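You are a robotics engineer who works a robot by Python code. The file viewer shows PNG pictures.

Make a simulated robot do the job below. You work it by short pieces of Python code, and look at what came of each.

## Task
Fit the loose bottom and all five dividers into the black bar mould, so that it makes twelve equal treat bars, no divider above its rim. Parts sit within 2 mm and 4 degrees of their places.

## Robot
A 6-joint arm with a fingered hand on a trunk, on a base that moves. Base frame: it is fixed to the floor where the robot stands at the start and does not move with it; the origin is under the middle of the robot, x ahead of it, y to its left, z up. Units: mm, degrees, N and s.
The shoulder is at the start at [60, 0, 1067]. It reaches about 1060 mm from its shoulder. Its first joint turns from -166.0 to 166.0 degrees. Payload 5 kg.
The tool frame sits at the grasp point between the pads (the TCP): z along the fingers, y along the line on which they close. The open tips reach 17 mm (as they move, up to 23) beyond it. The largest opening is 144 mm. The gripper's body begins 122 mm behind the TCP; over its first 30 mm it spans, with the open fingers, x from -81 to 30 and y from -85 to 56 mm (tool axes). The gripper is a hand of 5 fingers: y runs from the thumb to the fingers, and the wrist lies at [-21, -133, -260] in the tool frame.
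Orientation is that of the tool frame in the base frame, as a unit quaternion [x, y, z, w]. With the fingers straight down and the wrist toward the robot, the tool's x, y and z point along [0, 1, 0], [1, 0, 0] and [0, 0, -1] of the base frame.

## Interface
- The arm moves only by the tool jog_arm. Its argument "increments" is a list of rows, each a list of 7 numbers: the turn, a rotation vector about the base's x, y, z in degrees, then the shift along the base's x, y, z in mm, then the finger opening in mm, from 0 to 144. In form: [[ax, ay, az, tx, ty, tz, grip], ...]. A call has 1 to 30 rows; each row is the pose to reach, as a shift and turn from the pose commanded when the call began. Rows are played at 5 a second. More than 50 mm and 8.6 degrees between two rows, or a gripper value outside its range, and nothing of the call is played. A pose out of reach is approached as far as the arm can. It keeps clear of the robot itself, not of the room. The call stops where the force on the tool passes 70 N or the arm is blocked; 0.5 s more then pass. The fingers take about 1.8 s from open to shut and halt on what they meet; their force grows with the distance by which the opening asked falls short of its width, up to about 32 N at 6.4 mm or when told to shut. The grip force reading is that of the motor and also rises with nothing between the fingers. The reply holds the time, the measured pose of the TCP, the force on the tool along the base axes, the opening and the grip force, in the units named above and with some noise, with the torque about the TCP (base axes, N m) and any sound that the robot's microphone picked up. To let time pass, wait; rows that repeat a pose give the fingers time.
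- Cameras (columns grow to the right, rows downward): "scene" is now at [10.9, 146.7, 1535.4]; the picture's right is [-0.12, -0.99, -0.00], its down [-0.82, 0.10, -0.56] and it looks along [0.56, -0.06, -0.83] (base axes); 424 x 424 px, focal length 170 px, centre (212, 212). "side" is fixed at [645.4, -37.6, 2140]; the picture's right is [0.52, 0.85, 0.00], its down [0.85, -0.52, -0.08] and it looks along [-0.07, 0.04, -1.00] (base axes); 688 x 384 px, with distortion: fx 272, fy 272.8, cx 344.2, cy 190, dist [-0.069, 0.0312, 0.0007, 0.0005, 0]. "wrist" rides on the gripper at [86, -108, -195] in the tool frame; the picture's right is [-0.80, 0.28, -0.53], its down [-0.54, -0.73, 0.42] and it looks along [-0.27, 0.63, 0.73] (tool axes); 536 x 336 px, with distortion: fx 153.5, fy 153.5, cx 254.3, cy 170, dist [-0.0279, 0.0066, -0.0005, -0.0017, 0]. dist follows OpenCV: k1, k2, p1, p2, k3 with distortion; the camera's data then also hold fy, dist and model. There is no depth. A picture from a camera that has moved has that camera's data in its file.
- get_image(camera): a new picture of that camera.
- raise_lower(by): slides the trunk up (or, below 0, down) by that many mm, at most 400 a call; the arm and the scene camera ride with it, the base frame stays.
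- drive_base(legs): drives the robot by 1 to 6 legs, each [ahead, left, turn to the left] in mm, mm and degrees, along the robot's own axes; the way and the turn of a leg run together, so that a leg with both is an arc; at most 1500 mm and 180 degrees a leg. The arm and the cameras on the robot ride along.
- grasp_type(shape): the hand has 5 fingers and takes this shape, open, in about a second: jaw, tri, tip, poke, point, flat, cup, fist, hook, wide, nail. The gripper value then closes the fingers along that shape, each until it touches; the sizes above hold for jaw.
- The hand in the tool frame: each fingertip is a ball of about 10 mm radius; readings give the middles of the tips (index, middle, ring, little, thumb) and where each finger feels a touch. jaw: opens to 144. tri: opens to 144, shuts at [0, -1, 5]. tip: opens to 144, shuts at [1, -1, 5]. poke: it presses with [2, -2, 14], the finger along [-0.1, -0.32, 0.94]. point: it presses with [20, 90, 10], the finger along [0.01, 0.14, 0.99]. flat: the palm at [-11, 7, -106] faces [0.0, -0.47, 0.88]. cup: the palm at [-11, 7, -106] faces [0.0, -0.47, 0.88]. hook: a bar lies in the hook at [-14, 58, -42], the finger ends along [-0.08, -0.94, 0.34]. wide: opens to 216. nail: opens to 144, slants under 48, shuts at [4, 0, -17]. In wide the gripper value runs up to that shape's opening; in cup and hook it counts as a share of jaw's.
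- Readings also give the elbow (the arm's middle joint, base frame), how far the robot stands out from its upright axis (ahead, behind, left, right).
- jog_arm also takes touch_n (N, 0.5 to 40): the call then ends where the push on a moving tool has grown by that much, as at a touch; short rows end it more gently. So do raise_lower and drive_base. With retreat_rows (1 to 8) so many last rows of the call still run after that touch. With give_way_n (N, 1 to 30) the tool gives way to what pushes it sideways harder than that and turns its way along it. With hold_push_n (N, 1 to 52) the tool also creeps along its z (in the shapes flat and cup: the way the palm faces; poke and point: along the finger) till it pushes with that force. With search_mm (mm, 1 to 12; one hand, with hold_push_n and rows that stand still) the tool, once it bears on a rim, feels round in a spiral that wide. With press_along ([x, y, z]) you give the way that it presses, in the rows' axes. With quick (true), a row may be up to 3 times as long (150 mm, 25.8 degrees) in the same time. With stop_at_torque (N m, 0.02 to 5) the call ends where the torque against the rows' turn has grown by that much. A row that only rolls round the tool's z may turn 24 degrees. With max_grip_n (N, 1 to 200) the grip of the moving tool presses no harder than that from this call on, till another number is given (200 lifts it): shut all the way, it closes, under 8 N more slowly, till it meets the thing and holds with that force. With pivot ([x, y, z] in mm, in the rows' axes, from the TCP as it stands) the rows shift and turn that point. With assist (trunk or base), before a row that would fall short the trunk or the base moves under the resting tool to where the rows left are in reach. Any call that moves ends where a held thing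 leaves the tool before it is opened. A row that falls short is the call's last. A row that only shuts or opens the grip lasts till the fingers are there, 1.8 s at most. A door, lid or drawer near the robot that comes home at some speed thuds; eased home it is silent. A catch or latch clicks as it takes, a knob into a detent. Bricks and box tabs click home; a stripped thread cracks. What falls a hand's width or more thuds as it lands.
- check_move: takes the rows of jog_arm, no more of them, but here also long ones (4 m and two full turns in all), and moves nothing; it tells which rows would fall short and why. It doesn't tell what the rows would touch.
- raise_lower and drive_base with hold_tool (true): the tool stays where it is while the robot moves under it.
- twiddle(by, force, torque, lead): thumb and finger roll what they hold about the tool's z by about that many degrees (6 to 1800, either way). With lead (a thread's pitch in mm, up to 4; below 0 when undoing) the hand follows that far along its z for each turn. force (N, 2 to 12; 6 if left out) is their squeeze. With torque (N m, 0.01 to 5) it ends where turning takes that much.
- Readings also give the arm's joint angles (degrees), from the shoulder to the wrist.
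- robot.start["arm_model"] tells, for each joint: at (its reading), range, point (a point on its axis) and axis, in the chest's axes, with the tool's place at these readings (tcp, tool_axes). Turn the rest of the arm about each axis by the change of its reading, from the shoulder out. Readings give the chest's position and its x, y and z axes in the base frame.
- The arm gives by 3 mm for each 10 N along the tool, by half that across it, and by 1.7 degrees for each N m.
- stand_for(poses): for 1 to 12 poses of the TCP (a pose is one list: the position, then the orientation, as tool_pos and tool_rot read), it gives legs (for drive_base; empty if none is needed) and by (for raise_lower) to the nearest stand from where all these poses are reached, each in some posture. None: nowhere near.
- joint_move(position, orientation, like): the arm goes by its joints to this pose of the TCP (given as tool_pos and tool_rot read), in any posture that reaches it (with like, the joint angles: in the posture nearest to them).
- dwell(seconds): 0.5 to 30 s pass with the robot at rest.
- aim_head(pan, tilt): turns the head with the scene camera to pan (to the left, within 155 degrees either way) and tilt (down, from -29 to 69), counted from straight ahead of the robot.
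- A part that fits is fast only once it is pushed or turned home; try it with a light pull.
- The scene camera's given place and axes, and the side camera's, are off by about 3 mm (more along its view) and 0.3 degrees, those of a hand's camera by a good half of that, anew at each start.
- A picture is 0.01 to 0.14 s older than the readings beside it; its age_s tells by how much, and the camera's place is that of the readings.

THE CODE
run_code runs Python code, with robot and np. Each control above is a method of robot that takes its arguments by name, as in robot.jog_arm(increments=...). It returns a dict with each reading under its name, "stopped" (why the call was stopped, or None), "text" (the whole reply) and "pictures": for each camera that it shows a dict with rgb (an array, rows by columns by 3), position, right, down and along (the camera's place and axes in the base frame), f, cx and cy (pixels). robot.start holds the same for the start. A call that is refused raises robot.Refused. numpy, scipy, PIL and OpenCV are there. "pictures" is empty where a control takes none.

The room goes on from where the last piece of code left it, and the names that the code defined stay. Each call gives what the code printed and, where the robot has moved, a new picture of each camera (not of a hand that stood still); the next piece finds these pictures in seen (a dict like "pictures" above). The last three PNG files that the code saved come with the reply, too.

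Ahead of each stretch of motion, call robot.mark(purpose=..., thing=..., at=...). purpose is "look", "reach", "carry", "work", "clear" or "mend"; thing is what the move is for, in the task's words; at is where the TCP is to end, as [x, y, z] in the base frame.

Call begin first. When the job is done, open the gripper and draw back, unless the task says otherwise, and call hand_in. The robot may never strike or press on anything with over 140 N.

Request:
begin()

```text
The code runs in /workdir/runs/start0.
clock: 0.0
tool_pos: [333.9, -377.0, 1037.4]
tool_rot: [0.707, 0.707, 0.0, 0.001]
ft_force: [-0.5, -0.5, 0.1]
torque: [-0.02, 0.03, 0.0]
finger_gap: 143.5
gripper_force: 0.0
shape: jaw
fingertips: [[9.1, 81.1, 5.2], [-15.5, 82.4, 6.1], [-39.2, 83.5, -0.2], [-61.1, 80.0, -25.1], [0.3, -82.6, 3.2]]
joint angles: [70.6, -1.7, 0.0, 114.5, 21.1, 71.0, -108.9]
elbow: [73.8, -27.4, 1417.5]
trunk travel left (down, up): [-476.0, 114.0]
robot x, y, heading: [-4.1, 2.3, 0.1]
stands out: [441.0, 319.0, 319.0, 466.0]
chest position: [-0.2, -0.3, 1066.5]
chest axes: [[1.0, 0.0, -0.0001], [0.0, 1.0, 0.0005], [0.0001, -0.0005, 1.0]]
head pan, tilt: [-6.6, 55.8]
at 0 s; pictures: scene, wrist, side
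```

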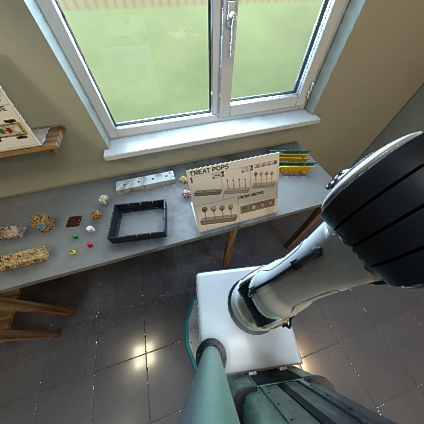

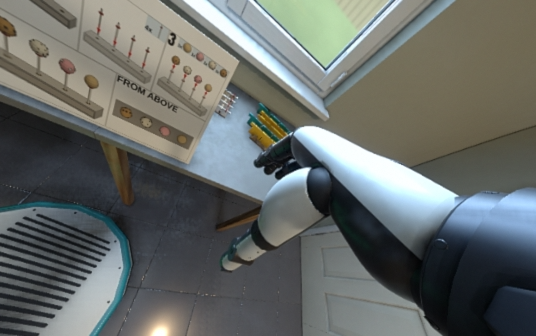

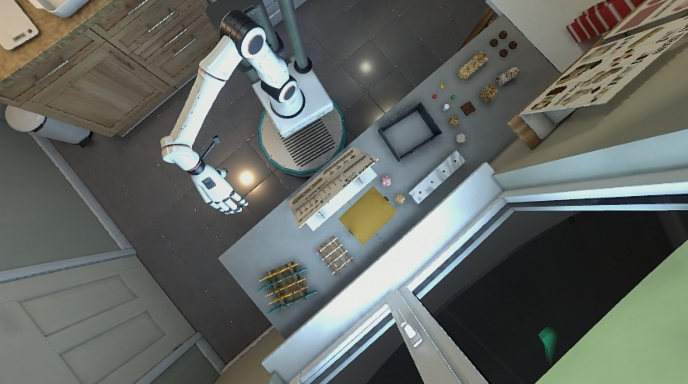

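```python
import numpy as np, cv2
from PIL import Image
print(robot.start.keys())
for k,v in robot.start.items():
    if k not in('pictures',): print(k, v)
for c,p in robot.start['pictures'].items():
    print(c,{k:v for k,v in p.items() if k!='rgb'})
def crop(img,box,s,name):
    im=Image.fromarray(img).crop(box)
    im=im.resize((im.width*s,im.height*s),Image.BICUBIC); im.save(name); return im
P=robot.start['pictures']
crop(P['side']['rgb'],(240,170,420,330),6,'a.png')
crop(P['side']['rgb'],(350,80,490,220),7,'b.png')
crop(P['scene']['rgb'],(80,130,330,260),5,'c.png')
```

```text
dict_keys(['stopped', 'text', 'clock', 'tool_pos', 'tool_rot', 'ft_force', 'torque', 'finger_gap', 'gripper_force', 'shape', 'fingertips', 'joint angles', 'elbow', 'trunk travel left (down, up)', 'robot x, y, heading', 'stands out', 'chest position', 'chest axes', 'head pan, tilt', 'pictures', 'arm_model'])
stopped None
text clock: 0.0
tool_pos: [333.9, -377.0, 1037.4]
tool_rot: [0.707, 0.707, 0.0, 0.001]
ft_force: [-0.5, -0.5, 0.1]
torque: [-0.02, 0.03, 0.0]
finger_gap: 143.5
gripper_force: 0.0
shape: jaw
fingertips: [[9.1, 81.1, 5.2], [-15.5, 82.4, 6.1], [-39.2, 83.5, -0.2], [-61.1, 80.0, -25.1], [0.3, -82.6, 3.2]]
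joint angles: [70.6, -1.7, 0.0, 114.5, 21.1, 71.0, -108.9]
elbow: [73.8, -27.4, 1417.5]
trunk travel left (down, up): [-476.0, 114.0]
robot x, y, heading: [-4.1, 2.3, 0.1]
stands out: [441.0, 319.0, 319.0, 466.0]
chest position: [-0.2, -0.3, 1066.5]
chest axes: [[1.0, 0.0, -0.0001], [0.0, 1.0, 0.0005], [0.0001, -0.0005, 1.0]]
head pan, tilt: [-6.6, 55.8]
clock 0.0
tool_pos [333.9, -377.0, 1037.4]
tool_rot [0.707, 0.707, 0.0, 0.001]
ft_force [-0.5, -0.5, 0.1]
torque [-0.02, 0.03, 0.0]
finger_gap 143.5
gripper_force 0.0
shape jaw
fingertips [[9.1, 81.1, 5.2], [-15.5, 82.4, 6.1], [-39.2, 83.5, -0.2], [-61.1, 80.0, -25.1], [0.3, -82.6, 3.2]]
joint angles [70.6, -1.7, 0.0, 114.5, 21.1, 71.0, -108.9]
elbow [73.8, -27.4, 1417.5]
trunk travel left (down, up) [-476.0, 114.0]
robot x, y, heading [-4.1, 2.3, 0.1]
stands out [441.0, 319.0, 319.0, 466.0]
chest position [-0.2, -0.3, 1066.5]
chest axes [[1.0, 0.0, -0.0001], [0.0, 1.0, 0.0005], [0.0001, -0.0005, 1.0]]
head pan, tilt [-6.6, 55.8]
arm_model {'at': [70.58, -1.7, 0.0, 114.49, 21.09, 71.03, -108.86], 'range': [[-164.0, 164.0], [-84.0, 118.0], [0.0, 0.0], [2.0, 147.0], [-164.0, 164.0], [-164.0, 164.0], [-172.0, 172.0]], 'point': [[59.9, 0.5, -171.4], [59.9, 0.6, 0.2], [58.9, 3.6, 106.3], [69.4, -26.3, 355.0], [114.7, -154.7, 340.3], [200.2, -397.3, 232.3], [242.4, -397.4, 176.4]], 'axis': [[0.0001, -0.0005, -1.0], [0.9431, 0.3326, -0.0001], [0.0, 0.0, 0.0], [0.9431, 0.3326, -0.0001], [0.3066, -0.8696, -0.387], [0.9554, -0.28, 0.0937], [0.6017, -0.0005, -0.7987]], 'slides': [False, False, False, False, False, False, False], 'tcp': [333.5, -376.2, -27.9], 'tool_axes': [[0.0002, 1.0, -0.0004], [1.0, -0.0002, -0.0001], [-0.0001, -0.0004, -1.0]]}
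scene {'position': array([  10.9,  146.7, 1535.4]), 'right': array([-1.156e-01, -9.933e-01, -5.000e-04]), 'down': array([-0.8216,  0.0959, -0.562 ]), 'along': array([ 0.5583, -0.0646, -0.8271]), 'f': 170.1, 'cx': 212.0, 'cy': 212.0, 'age_s': 0.112}
wrist {'position': array([ 224.8, -291. , 1233.2]), 'right': array([ 0.2834, -0.7969,  0.5335]), 'down': array([-0.7258, -0.5419, -0.4239]), 'along': array([ 0.6269, -0.2671, -0.7319]), 'f': 153.5, 'cx': 254.3, 'cy': 170.0, 'fy': 153.5, 'dist': array([-0.0279,  0.0066, -0.0005, -0.0017,  0.    ]), 'model': 'radial', 'age_s': 0.107}
side {'position': array([ 645.4,  -37.6, 2140. ]), 'right': array([0.5186, 0.855 , 0.    ]), 'down': array([ 0.8523, -0.5169, -0.0796]), 'along': array([-0.068 ,  0.0413, -0.9968]), 'f': 272.0, 'cx': 344.2, 'cy': 190.0, 'fy': 272.8, 'dist': array([-0.069 ,  0.0312,  0.0007,  0.0005,  0.    ]), 'model': 'radial', 'age_s': 0.104}
at 0 s; pictures: a.png, b.png, c.png
```

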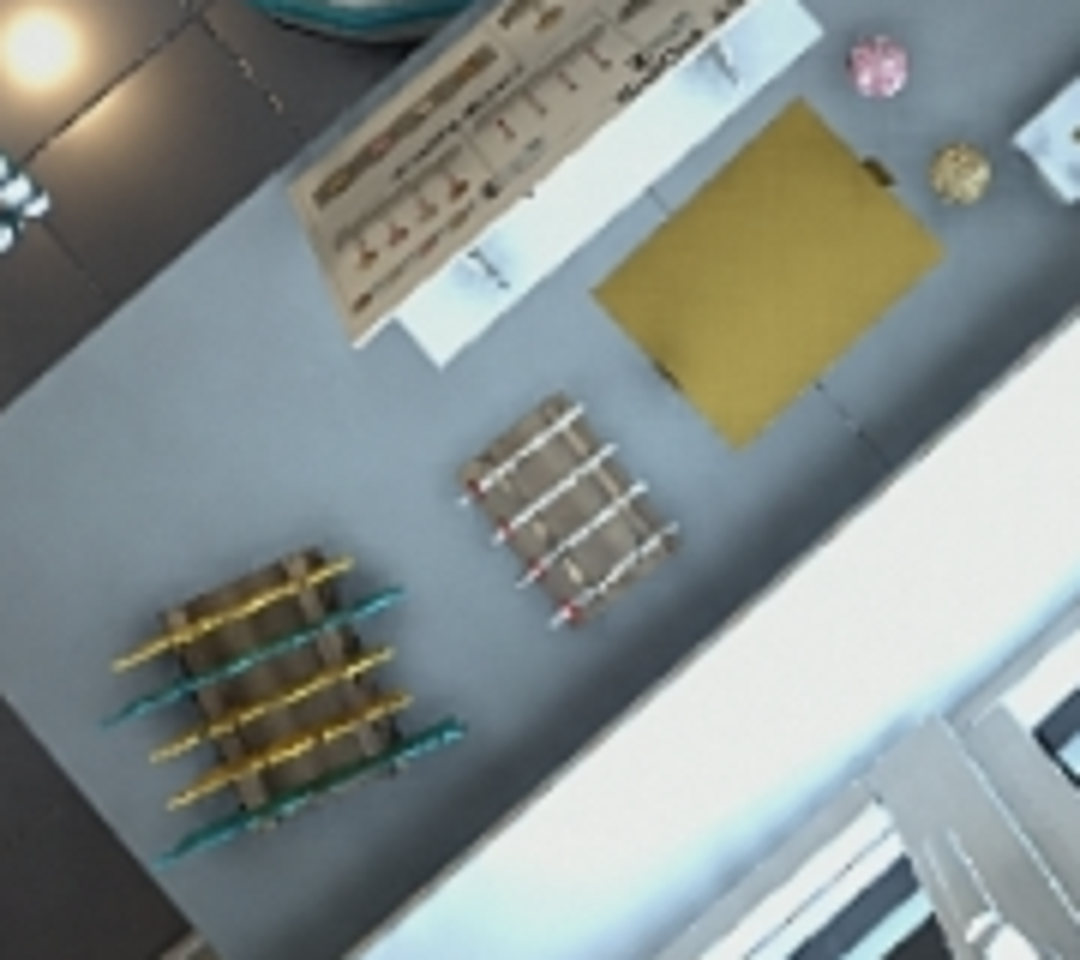

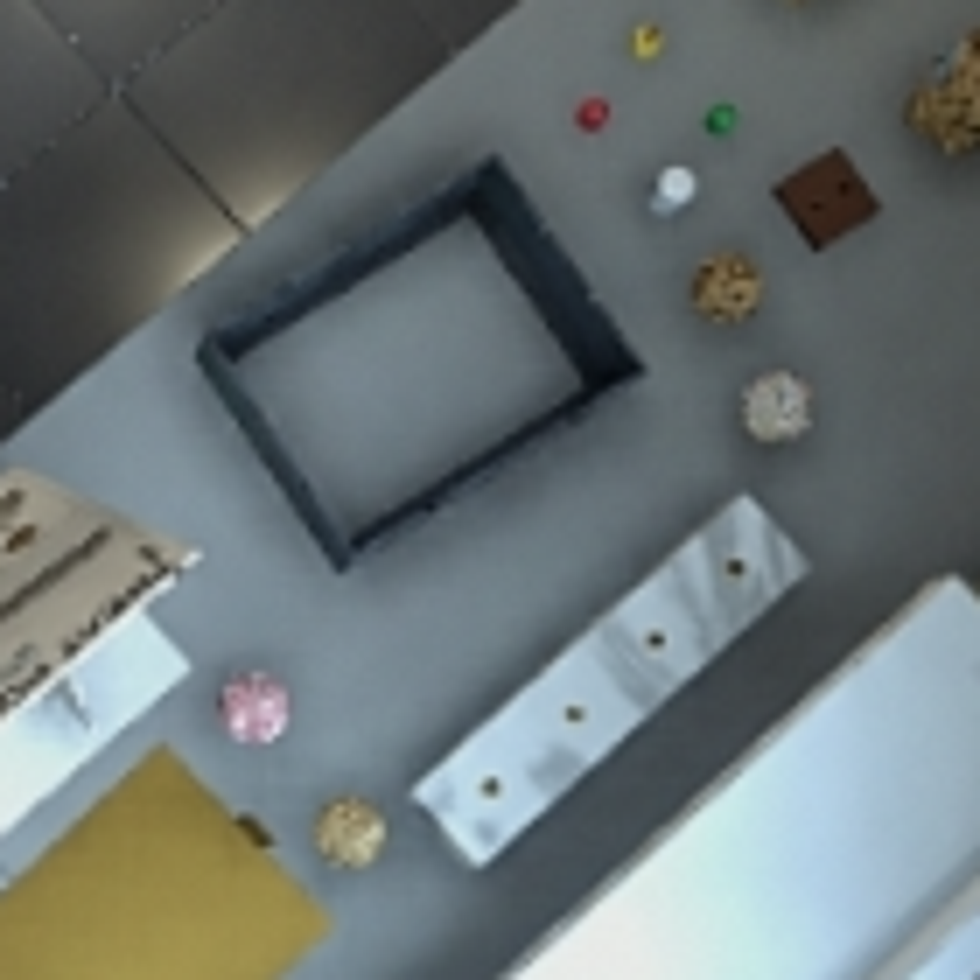

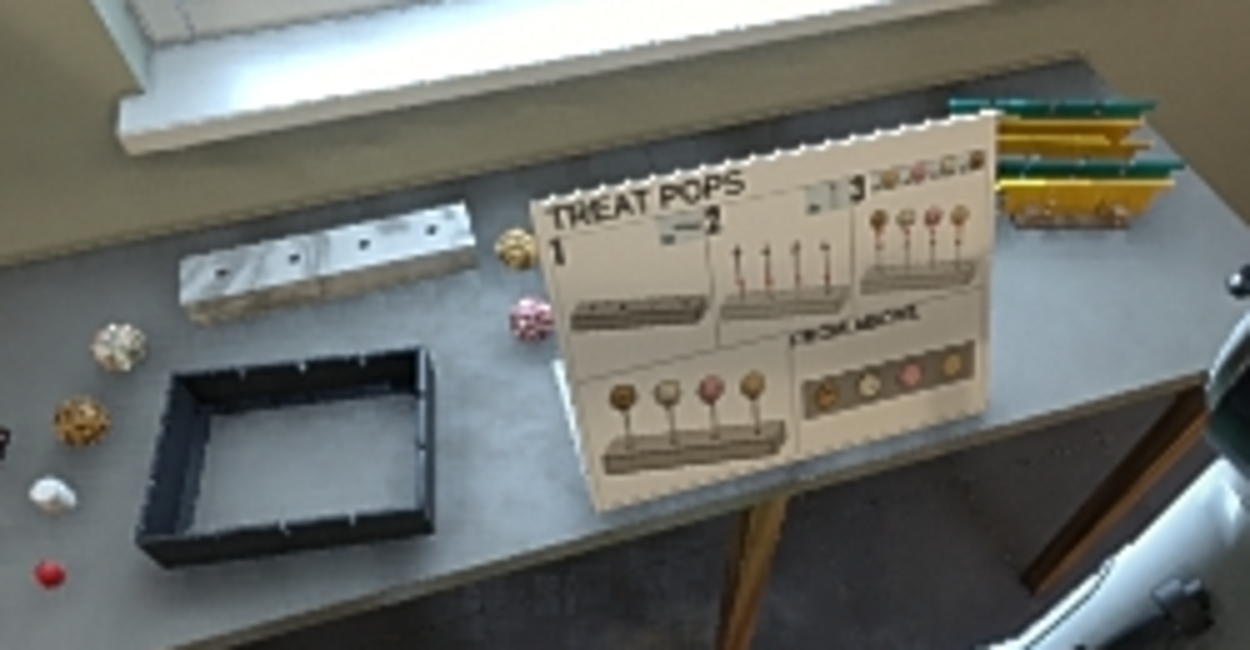

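```python
def grab(cam,n=8):
    ims=[];p=None
    for i in range(n):
        r=robot.get_image(camera=cam); p=r['pictures'][cam]; ims.append(p['rgb'].astype(np.float32))
    q=dict(p); q['rgb']=np.clip(np.mean(ims,0),0,255).astype(np.uint8); q['f32']=np.mean(ims,0); q['sd']=np.std(ims,0).mean()
    return q
S0=grab('side',16); C0=grab('scene',16); W0=grab('wrist',8)
print(S0['sd'],C0['sd'],W0['sd'])
def crop(img,box,s,name,gamma=1.0):
    if gamma!=1: img=(255*(img/255.)**gamma).astype(np.uint8)
    im=Image.fromarray(img).crop(box)
    im=im.resize((int(im.width*s),int(im.height*s)),Image.LANCZOS); im.save(name); return im
crop(S0['rgb'],(480,0,688,150),5,'a.png')
crop(C0['rgb'],(0,60,200,290),5,'b.png',0.7)
crop(W0['rgb'],(190,70,310,180),9,'c.png',0.8)
```

```text
0.7288439 0.7294869 5.309363
at 0 s; pictures: a.png, b.png, c.png
```

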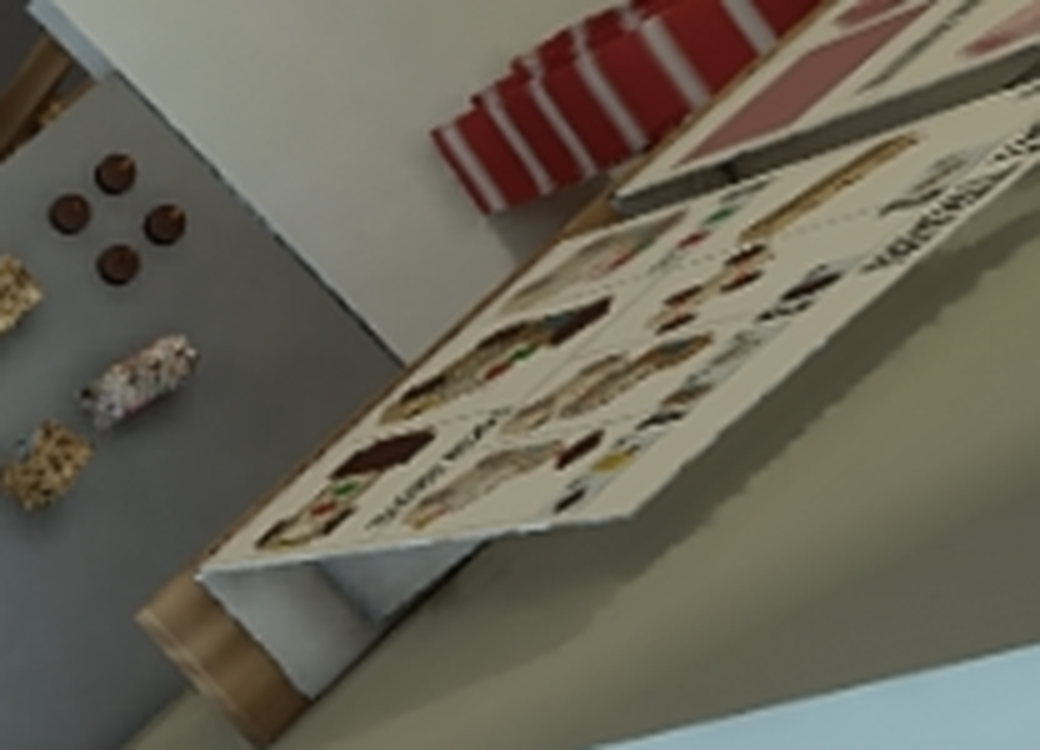

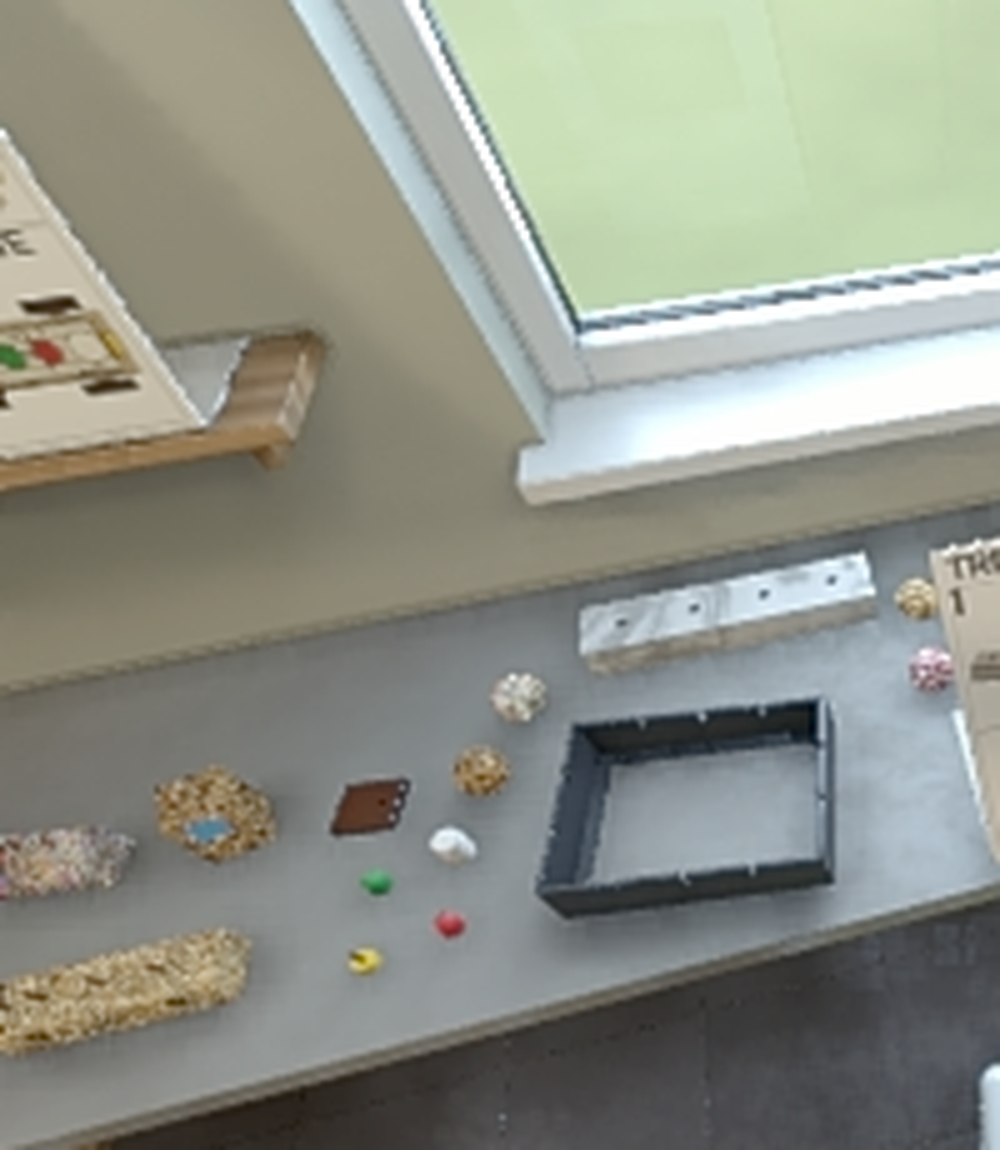

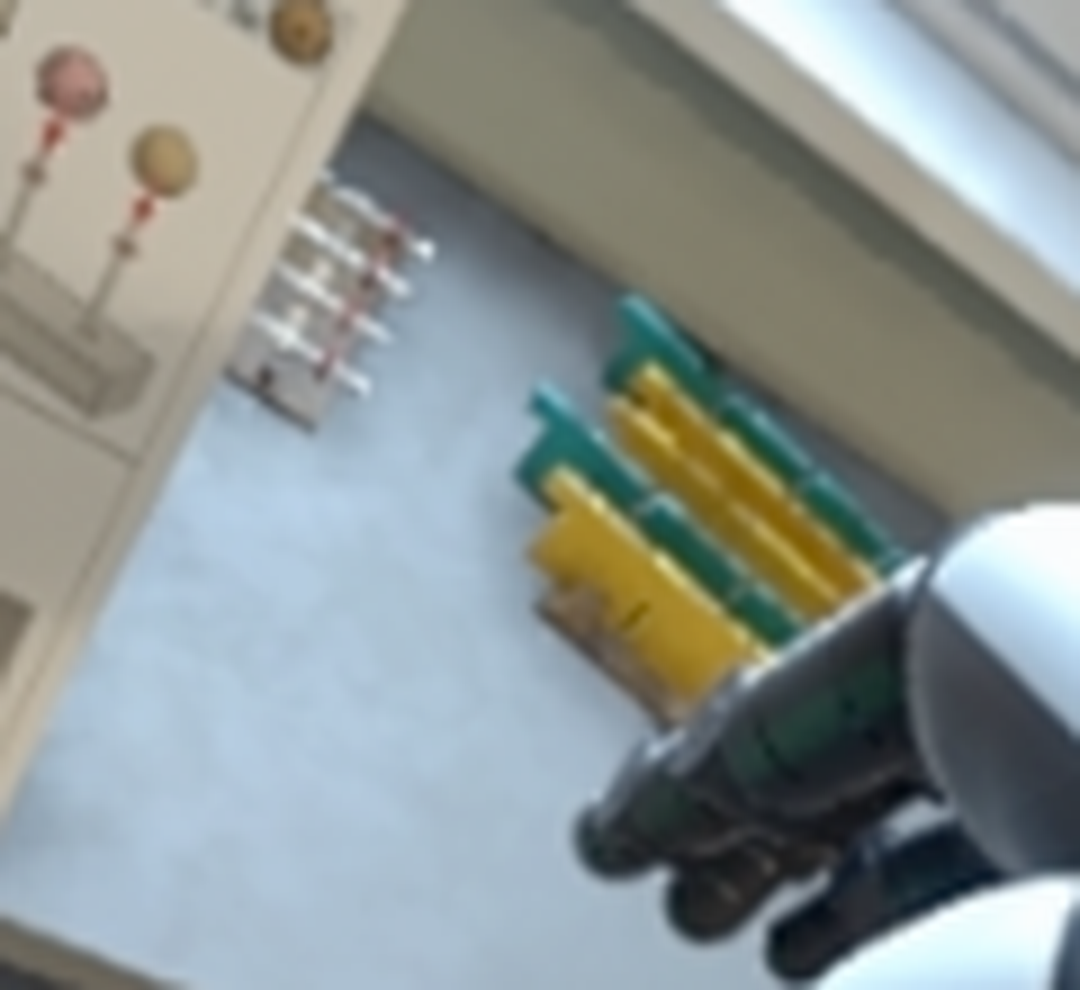

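```python
from scipy.spatial.transform import Rotation as Rot
def camK(p):
    return np.array([[p['f'],0,p['cx']],[0,p.get('fy',p['f']),p['cy']],[0,0,1.]]), np.array(p.get('dist',np.zeros(5)),float)
def camR(p): return np.array([p['right'],p['down'],p['along']],float)
def ray(p,uv):
    K,d=camK(p); uv=np.array(uv,float).reshape(-1,1,2)
    n=cv2.undistortPointsIter(uv,K,d,None,None,(3,100,1e-9)).reshape(-1,2)
    v=np.c_[n,np.ones(len(n))]@camR(p); return v/np.linalg.norm(v,axis=1)[:,None]
def onz(p,uv,z):
    v=ray(p,uv); o=np.array(p['position'],float); return o+v*((z-o[2])/v[:,2])[:,None]
def proj(p,X):
    X=np.array(X,float).reshape(-1,3); K,d=camK(p); c=(X-np.array(p['position']))@camR(p).T
    x=c[:,0]/c[:,2]; y=c[:,1]/c[:,2]; r2=x*x+y*y; k1,k2,p1,p2,k3=d
    k=1+k1*r2+k2*r2**2+k3*r2**3
    xd=x*k+2*p1*x*y+p2*(r2+2*x*x); yd=y*k+p1*(r2+2*y*y)+2*p2*x*y
    return np.c_[K[0,0]*xd+K[0,2],K[1,1]*yd+K[1,2]]
def tri(obs):
    A=np.zeros((3,3));b=np.zeros(3)
    for p,uv in obs:
        v=ray(p,uv)[0]; M=np.eye(3)-np.outer(v,v); A+=M; b+=M@np.array(p['position'])
    X=np.linalg.solve(A,b)
    return X.round(1),[ (proj(p,X)[0]-uv).round(2) for p,uv in obs]
def zoom(p,box,s,name,gamma=1.0,grid=True,lines=None,pts=None,interp=cv2.INTER_CUBIC,gain=1.0):
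    img=p['f32'] if 'f32' in p else p['rgb'].astype(np.float32)
    x0,y0,x1,y1=box
    im=np.clip(255*(np.clip(img[y0:y1,x0:x1]*gain,0,255)/255.)**gamma,0,255).astype(np.float32)
    im=np.clip(cv2.resize(im,None,fx=s,fy=s,interpolation=interp),0,255).astype(np.uint8).copy()
    T=lambda uv:(int(round((uv[0]-x0+0.5)*s*16-8)),int(round((uv[1]-y0+0.5)*s*16-8)))
    if grid:
        st=10 if (x1-x0)<200 else 20
        for x in range(-(-x0//st)*st,x1,st):
            X=int((x-x0+.5)*s); cv2.line(im,(X,0),(X,8),(255,0,0),1); cv2.putText(im,str(x),(X-12,20),0,0.4,(255,0,0),1)
        for y in range(-(-y0//st)*st,y1,st):
            Y=int((y-y0+.5)*s); cv2.line(im,(0,Y),(8,Y),(255,0,0),1); cv2.putText(im,str(y),(10,Y+4),0,0.4,(255,0,0),1)
    for L in (lines or []):
        col=(255,0,255)
        if isinstance(L,tuple): L,col=L
        L=np.array(L,float); D=np.concatenate([np.linspace(L[i],L[i+1],8) for i in range(len(L)-1)])
        uv=proj(p,D); cv2.polylines(im,[np.array([T(u) for u in uv],np.int32)],False,col,1,cv2.LINE_AA,4)
    if pts is not None:
        for u in proj(p,pts): cv2.circle(im,T(u),3*16,(255,0,0),1,cv2.LINE_AA,4)
    if name: Image.fromarray(im).save(name)
    return im
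zoom(S0,(370,95,450,170),13,'a.png',0.6)
zoom(C0,(100,190,176,250),14,'b.png',0.6)
zoom(S0,(560,0,688,60),8,'c.png',0.8)
```

```text
at 0 s; pictures: a.png, b.png, c.png
```

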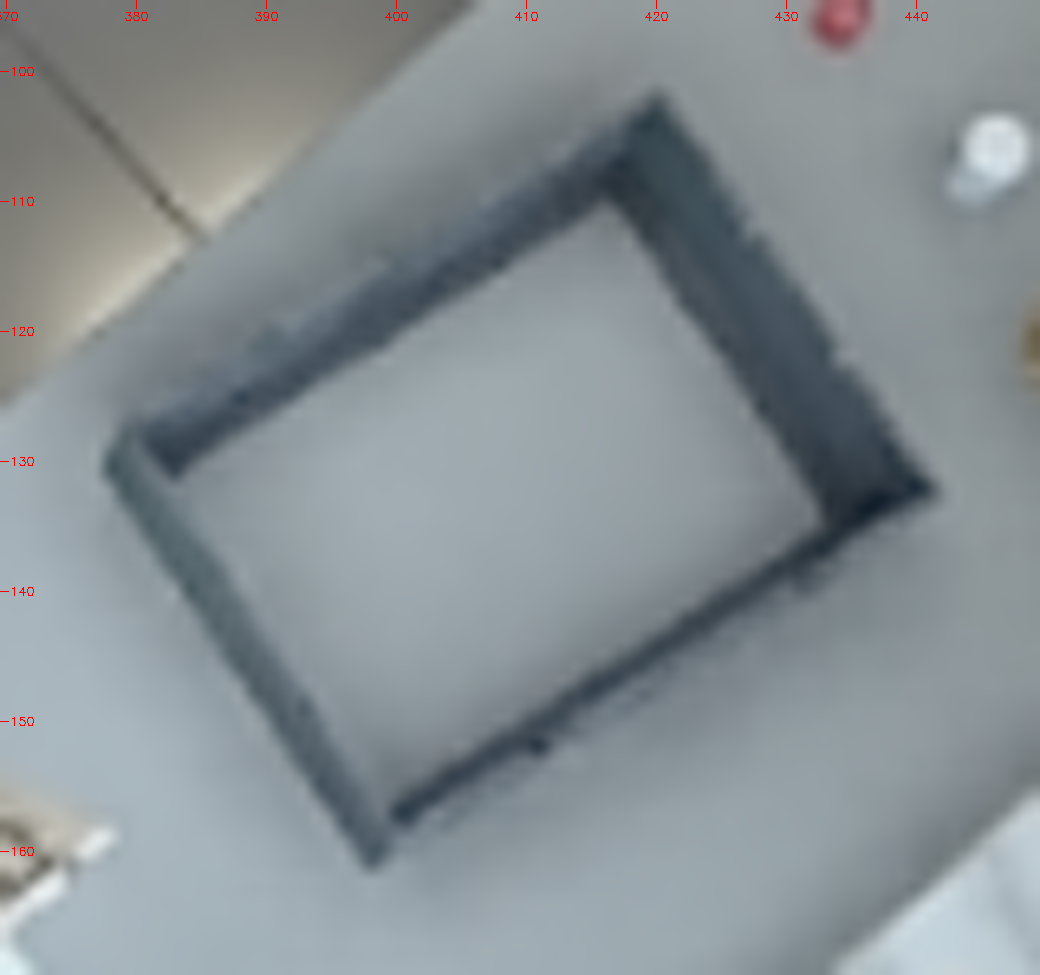

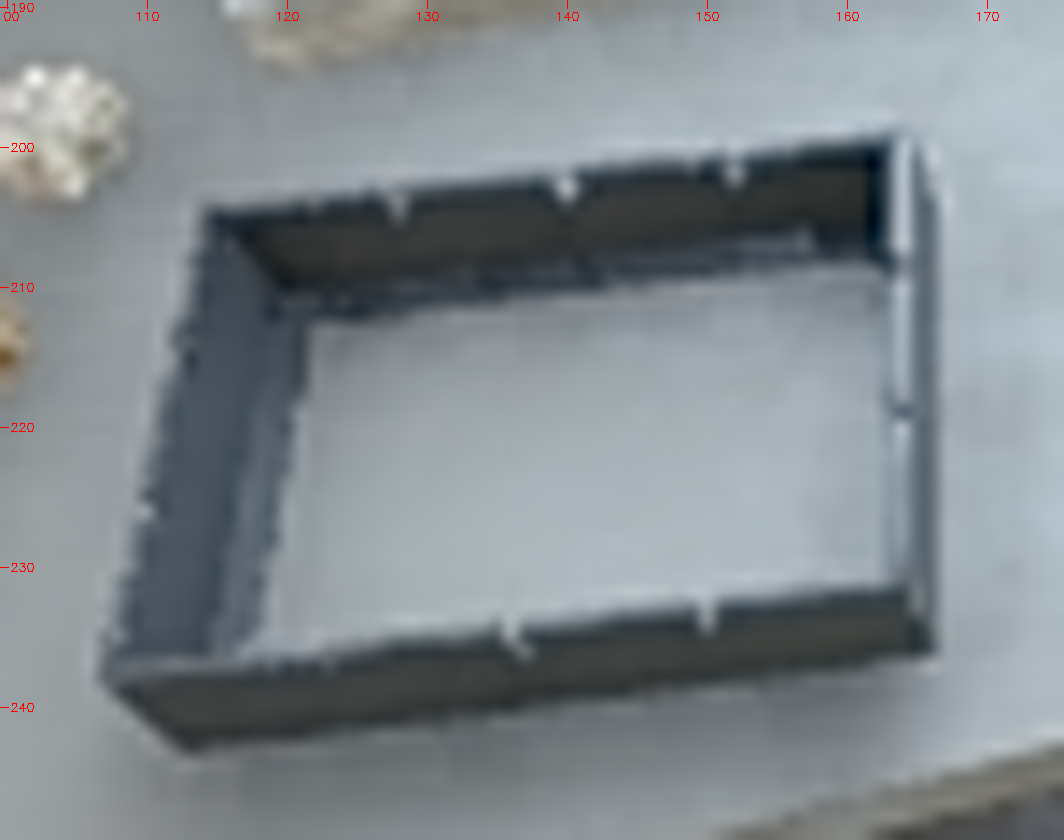

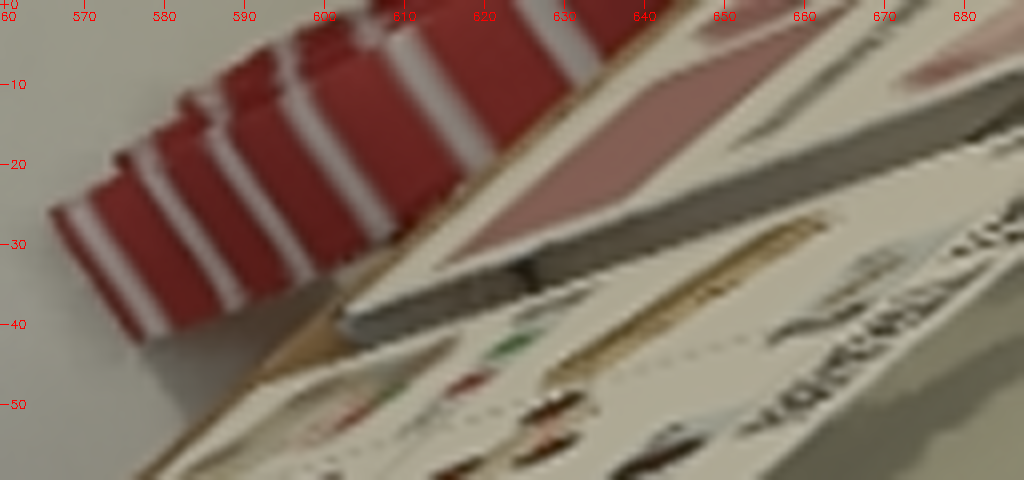

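```python
def z2p(box,s,X,Y): return np.array([box[0]+X/s-0.5+0.5/s,box[1]+Y/s-0.5+0.5/s])
bS=(370,95);bC=(100,190)
for nm,a,b in [('near-left rim',(660,90),(103,668)),('far-left rim',(941,492),(203,209)),('far-right rim',(375,872),(912,132)),('near-right rim',(131,424),(912,590)),('near-right foot',(101,468),(938,655))]:
    print(nm,tri([(S0,z2p(bS,13,*a)),(C0,z2p(bC,14,*b))]))
zoom(S0,(250,245,330,325),13,'a.png',0.8)
zoom(C0,(260,135,340,195),13,'b.png',0.8)
zoom(S0,(280,140,410,260),8,'c.png',0.8)
```

```text
near-left rim (array([381.8, 556.7, 870.4]), [array([ 0.22, -0.2 ]), array([ 0.37, -0.02])])
far-left rim (array([564.6, 566.5, 863.5]), [array([ 0.27, -0.21]), array([0.37, 0.  ])])
far-right rim (array([576. , 316.2, 855.4]), [array([ 1.39, -0.83]), array([1.55, 0.11])])
near-right rim (array([386.8, 317.6, 859.2]), [array([-0.33,  0.22]), array([-0.44, -0.03])])
near-right foot (array([386.2, 315.5, 812.8]), [array([ 0.37, -0.2 ]), array([0.46, 0.01])])
at 0 s; pictures: a.png, b.png, c.png
```

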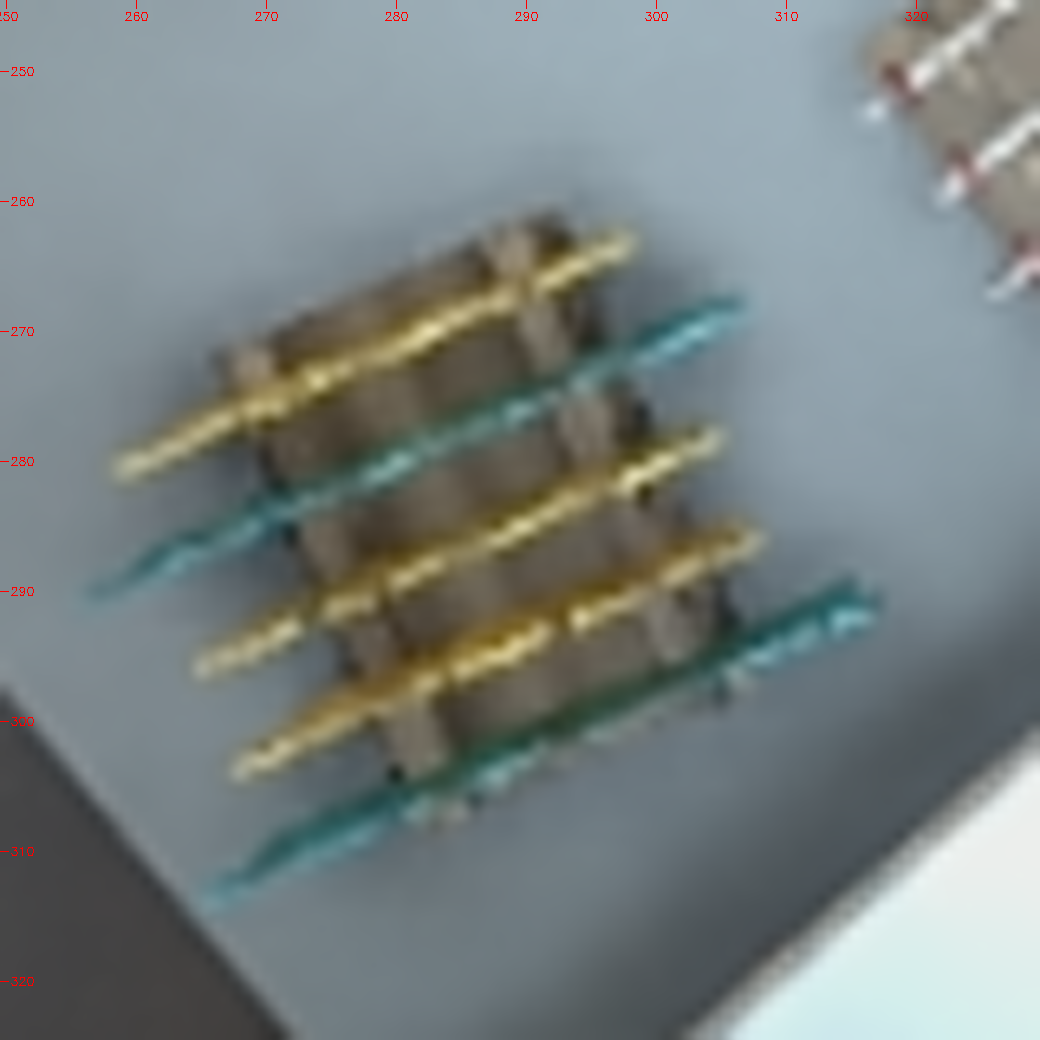

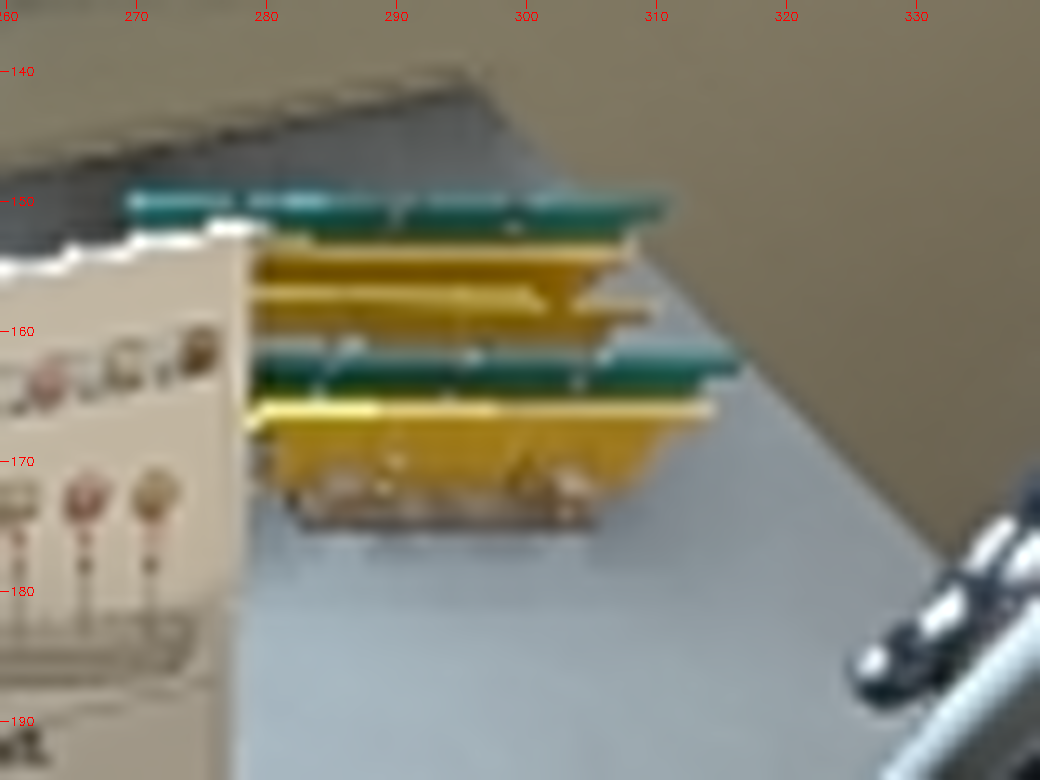

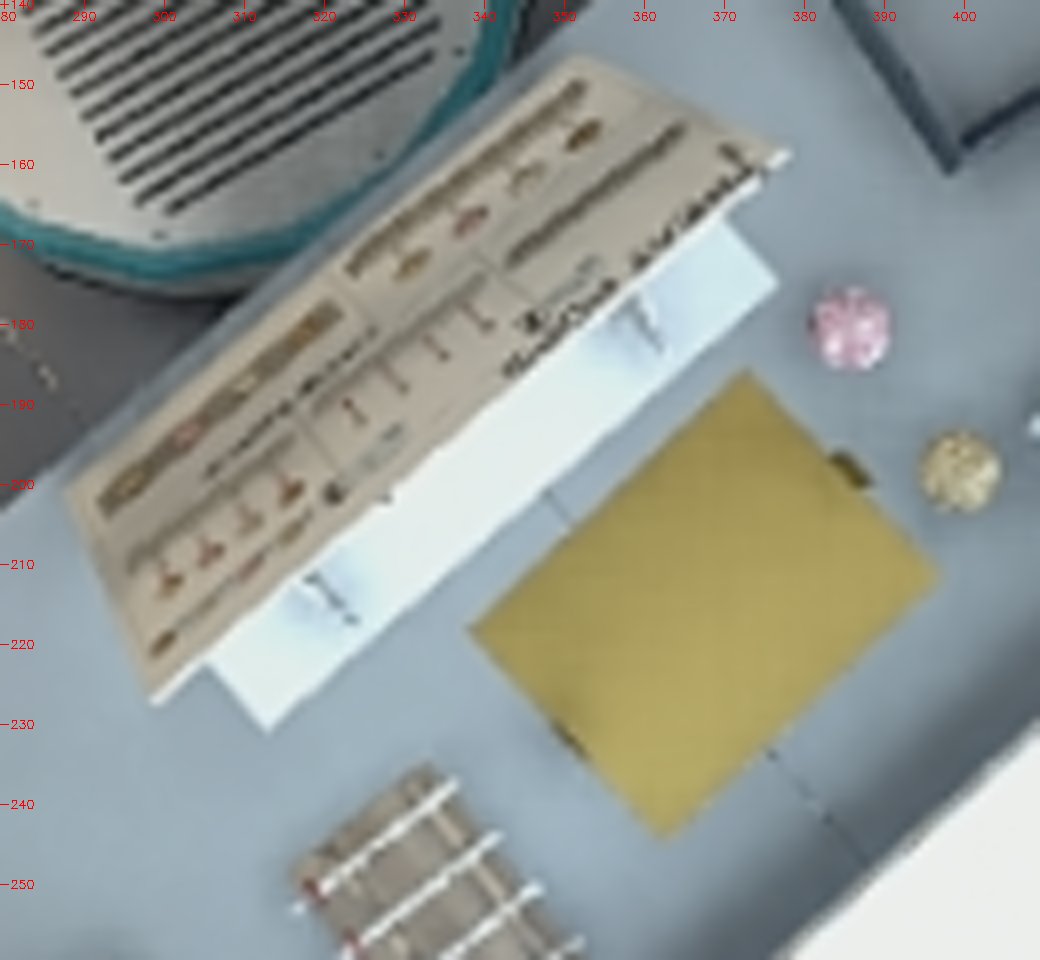

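```python
b=(280,140)
for z in (812,830):
    pc=np.array([onz(S0,z2p(b,8,*q),z)[0] for q in [(745,367),(941,575),(664,841),(467,630)]])
    print(z,pc.round(1),[np.linalg.norm(pc[i]-pc[(i+1)%4]).round(1) for i in range(4)],pc.mean(0))
print('bits',onz(S0,[z2p(b,8,850,470),z2p(b,8,568,738)],815).round(1))
print('sign top',tri([(S0,z2p(b,8,153,706)),(C0,z2p((260,135),13,262,228))]))
print('sign top L',tri([(S0,z2p(b,8,790,153)),(C0,(186,169.7))]))
print('sign foot',onz(S0,[z2p(b,8,*q) for q in [(62,490),(578,52),(780,283),(268,732)]],812).round(0))
print('balls',onz(S0,[z2p(b,8,*q) for q in [(850,330),(960,470)]],835).round(0))
b=(250,245);c=(260,135)
for nm,a,q in [('y1 right',(113,472),(716,408)),('g1 right',(88,598),(745,358)),('y2',(192,673),(656,308)),('y3',(232,775),(635,245)),('g2',(205,906),(672,202)),('g2 left',(880,610),(126,198))]:
    print(nm,tri([(S0,z2p(b,13,*a)),(C0,z2p(c,13,*q))]))
ends={'y1':((113,472),(636,240)),'g1':((88,598),(745,305)),'y2':((192,673),(724,436)),'y3':((232,775),(762,538)),'g2':((205,906),(880,610))}
for k,e in ends.items():
    X=onz(S0,[z2p(b,13,*q) for q in e],865); d=X[1]-X[0]; print(k,X.round(1).tolist(),X.mean(0).round(1),np.linalg.norm(d).round(1),np.degrees(np.arctan2(d[1],d[0])).round(1))
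print('table',onz(S0,[(218,258),(281,337),(497,14),(558,77)],812).round(0))
print('sill',tri([(S0,(486,163)),(C0,(104,156))]))
zoom(S0,(330,175,410,255),13,'a.png',1.0)
zoom(S0,(200,0,600,384),2.5,'b.png',0.8)
```

```text
812 [[608.2 148.6 812. ]
 [778.3 184.3 812. ]
 [826.9 -43.8 812. ]
 [656.7 -80.  812. ]] [np.float64(173.9), np.float64(233.2), np.float64(174.0), np.float64(233.7)] [717.51460698  52.26321388 812.        ]
830 [[608.7 146.1 830. ]
 [776.5 181.3 830. ]
 [824.4 -43.7 830. ]
 [656.6 -79.4 830. ]] [np.float64(171.5), np.float64(230.0), np.float64(171.6), np.float64(230.5)] [716.53714996  51.04518839 830.        ]
bits [[695.1 170.  815. ]
 [743.8 -61.3 815. ]]
sign top (array([ 607. , -221.8, 1067.3]), [array([ 0.33, -0.03]), array([ 0.31, -0.  ])])
sign top L (array([ 536.4,  188.5, 1072.3]), [array([ 0.23, -0.1 ]), array([0.25, 0.02])])
sign foot [[ 456. -248.  812.]
 [ 388.  163.  812.]
 [ 575.  194.  812.]
 [ 647. -215.  812.]]
balls [[623. 211. 835.]
 [729. 224. 835.]]
y1 right (array([ 713.6, -540. ,  867.5]), [array([ 0.88, -0.04]), array([0.78, 0.01])])
g1 right (array([ 747.3, -571.3,  864.8]), [array([ 0.88, -0.04]), array([0.76, 0.01])])
y2 (array([ 790.2, -552.4,  860.7]), [array([ 1.28, -0.1 ]), array([1.06, 0.01])])
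y3 (array([ 827.3, -555.3,  867.9]), [array([ 1.28, -0.11]), array([ 1.04, -0.  ])])
g2 (array([ 861.7, -589.9,  864.1]), [array([ 0.97, -0.09]), array([ 0.78, -0.01])])
g2 left (array([ 896.1, -328.3,  863.4]), [array([ 1.29, -0.23]), array([0.98, 0.03])])
y1 [[711.8, -544.6, 865.0], [737.7, -341.4, 865.0]] [ 724.8 -443.   865. ] 204.8 82.8
g1 [[745.4, -574.9, 865.0], [777.3, -319.7, 865.0]] [ 761.4 -447.3  865. ] 257.1 82.9
y2 [[787.1, -556.0, 865.0], [812.9, -349.8, 865.0]] [ 800.  -452.9  865. ] 207.8 82.9
y3 [[825.2, -561.8, 865.0], [850.5, -356.6, 865.0]] [ 837.8 -459.2  865. ] 206.9 83.0
g2 [[859.7, -593.6, 865.0], [893.7, -333.6, 865.0]] [ 876.7 -463.6  865. ] 262.3 82.5
table [[ 519. -682.  812.]
 [ 999. -606.  812.]
 [ 171. 1208.  812.]
 [ 629. 1287.  812.]]
sill (array([786.7, 604.4, 982.9]), [array([ 0.38, -0.28]), array([0.45, 0.06])])
at 0 s; pictures: a.png, b.png
```

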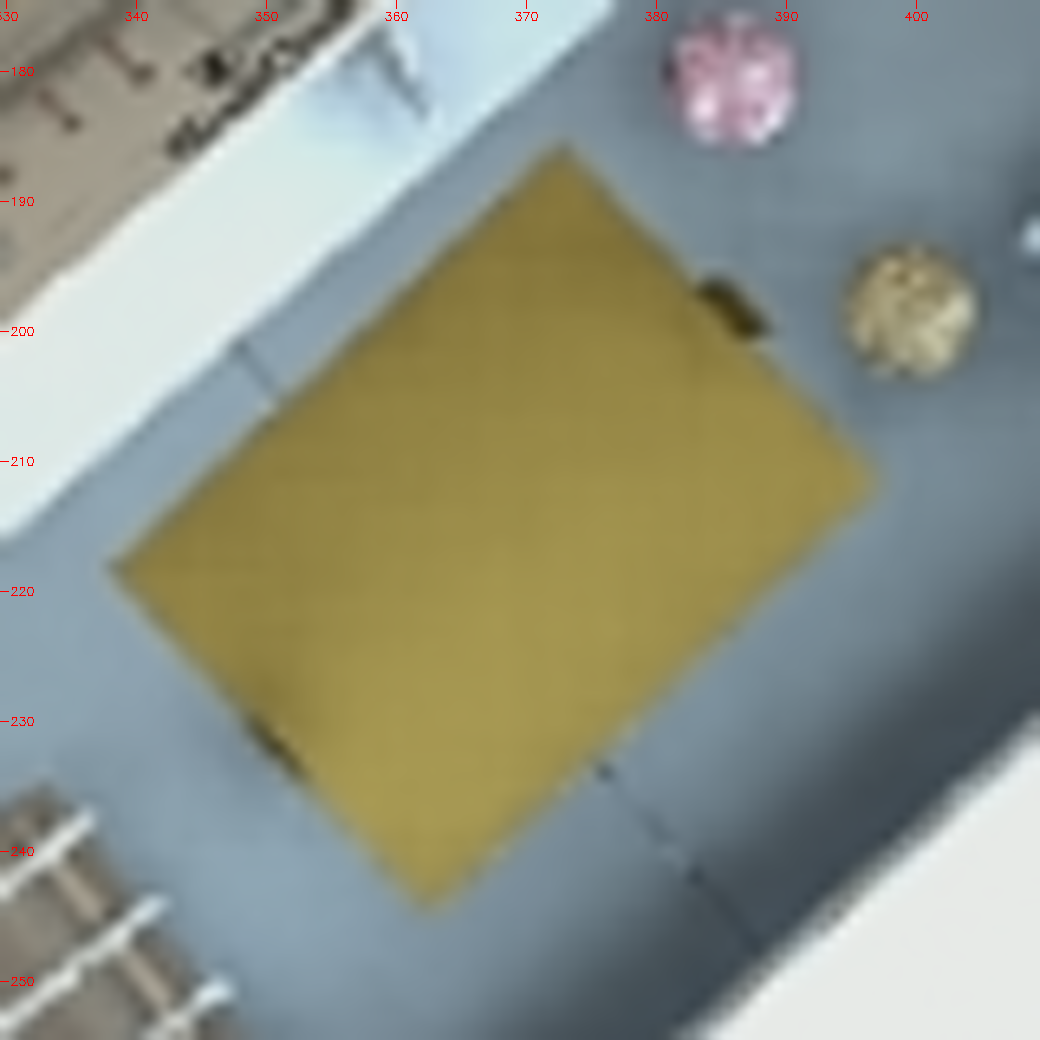

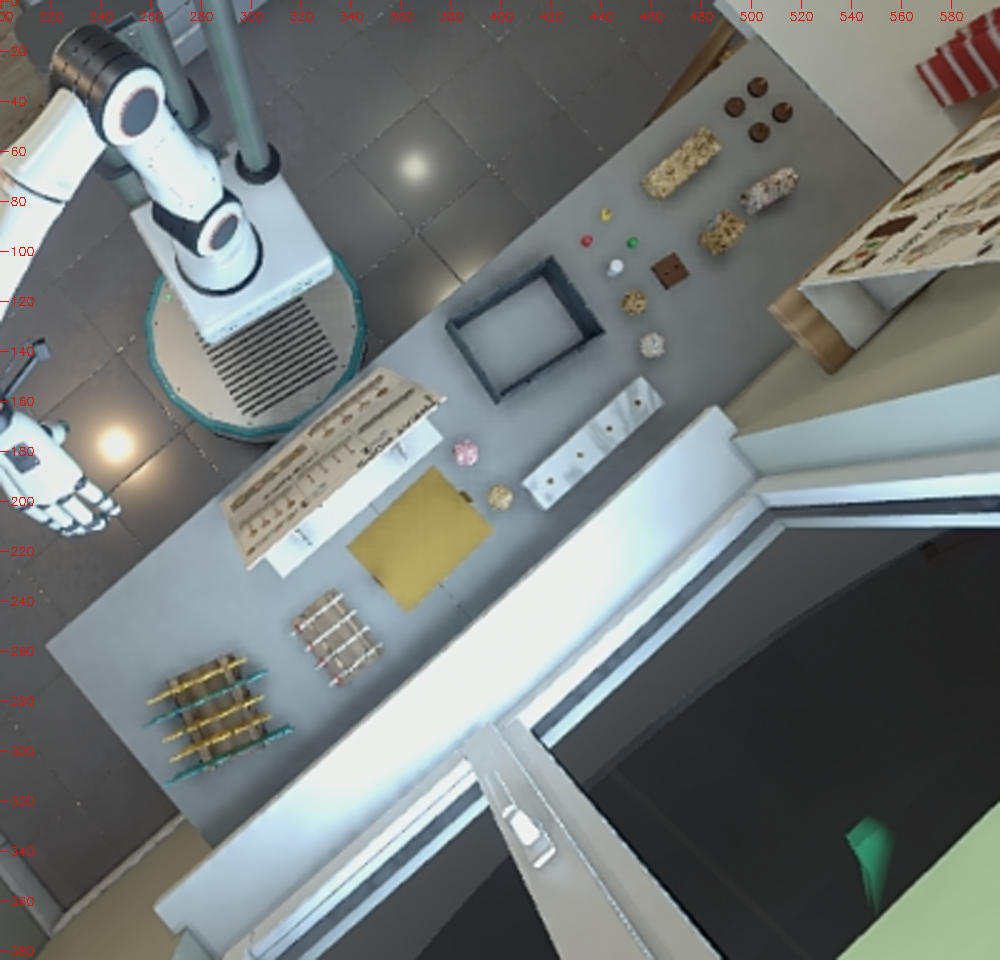

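```python
print('front edge',onz(C0,[(0,291),(150,250),(322,204)],812).round(0))
print('back corner',onz(C0,[(295.5,140.5),(0,199)],812).round(0))
zoom(C0,(170,190,340,380),5,'a.png',0.6)
zoom(W0,(0,80,330,336),3,'b.png',0.7)
zoom(S0,(150,0,350,230),4.5,'c.png',0.8)
AM=robot.start['arm_model']
q_at=np.array(AM['at']);AP=np.array(AM['point']);AX=np.array(AM['axis']);RNG=np.array(AM['range'])
T0=np.eye(4);T0[:3,:3]=np.array(AM['tool_axes']).T;T0[:3,3]=AM['tcp']
def fk(q,full=False):
    T=np.eye(4);pts=[];axs=[]
    for i in range(7):
        pts.append(T[:3,:3]@AP[i]+T[:3,3]); axs.append(T[:3,:3]@AX[i])
        if i==2: continue
        R=Rot.from_rotvec(AX[i]/np.linalg.norm(AX[i])*np.radians(q[i]-q_at[i])).as_matrix()
        M=np.eye(4);M[:3,:3]=R;M[:3,3]=AP[i]-R@AP[i];T=T@M
    T=T@T0
    return (T,np.array(pts),np.array(axs)) if full else T
from scipy.optimize import least_squares
def Ryaw(a,tilt=0):  # tool y at heading a, z down
    y=np.array([np.cos(np.radians(a)),np.sin(np.radians(a)),0]);z=np.array([0,0,-1.]);x=np.cross(y,z)
    return np.c_[x,y,z]@Rot.from_euler('x',tilt,degrees=True).as_matrix()
def ik(p,R,chest,head,q0):
    Rc=Rot.from_euler('z',head,degrees=True).as_matrix(); pl=Rc.T@(np.array(p)-chest); Rl=Rc.T@R
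    idx=[0,1,3,4,5,6]
    def f(x):
        q=np.zeros(7);q[idx]=x;T=fk(q)
        return np.r_[T[:3,3]-pl,300*Rot.from_matrix(T[:3,:3]@Rl.T).as_rotvec()]
    s=least_squares(f,np.clip(np.array(q0)[idx],RNG[idx,0]+.1,RNG[idx,1]-.1),bounds=(RNG[idx,0],RNG[idx,1]))
    q=np.zeros(7);q[idx]=s.x;return q,np.linalg.norm(s.fun)
print(fk(q_at))
```

```text
front edge [[ 224.  957.  812.]
 [ 328.  389.  812.]
 [ 483. -496.  812.]]
back corner [[1047. -578.  812.]
 [ 717. 1223.  812.]]
[[ 2.000e-04  1.000e+00 -1.000e-04  3.335e+02]
 [ 1.000e+00 -2.000e-04 -4.000e-04 -3.762e+02]
 [-4.000e-04 -1.000e-04 -1.000e+00 -2.790e+01]
 [ 0.000e+00  0.000e+00  0.000e+00  1.000e+00]]
at 0 s; pictures: a.png, b.png, c.png
```

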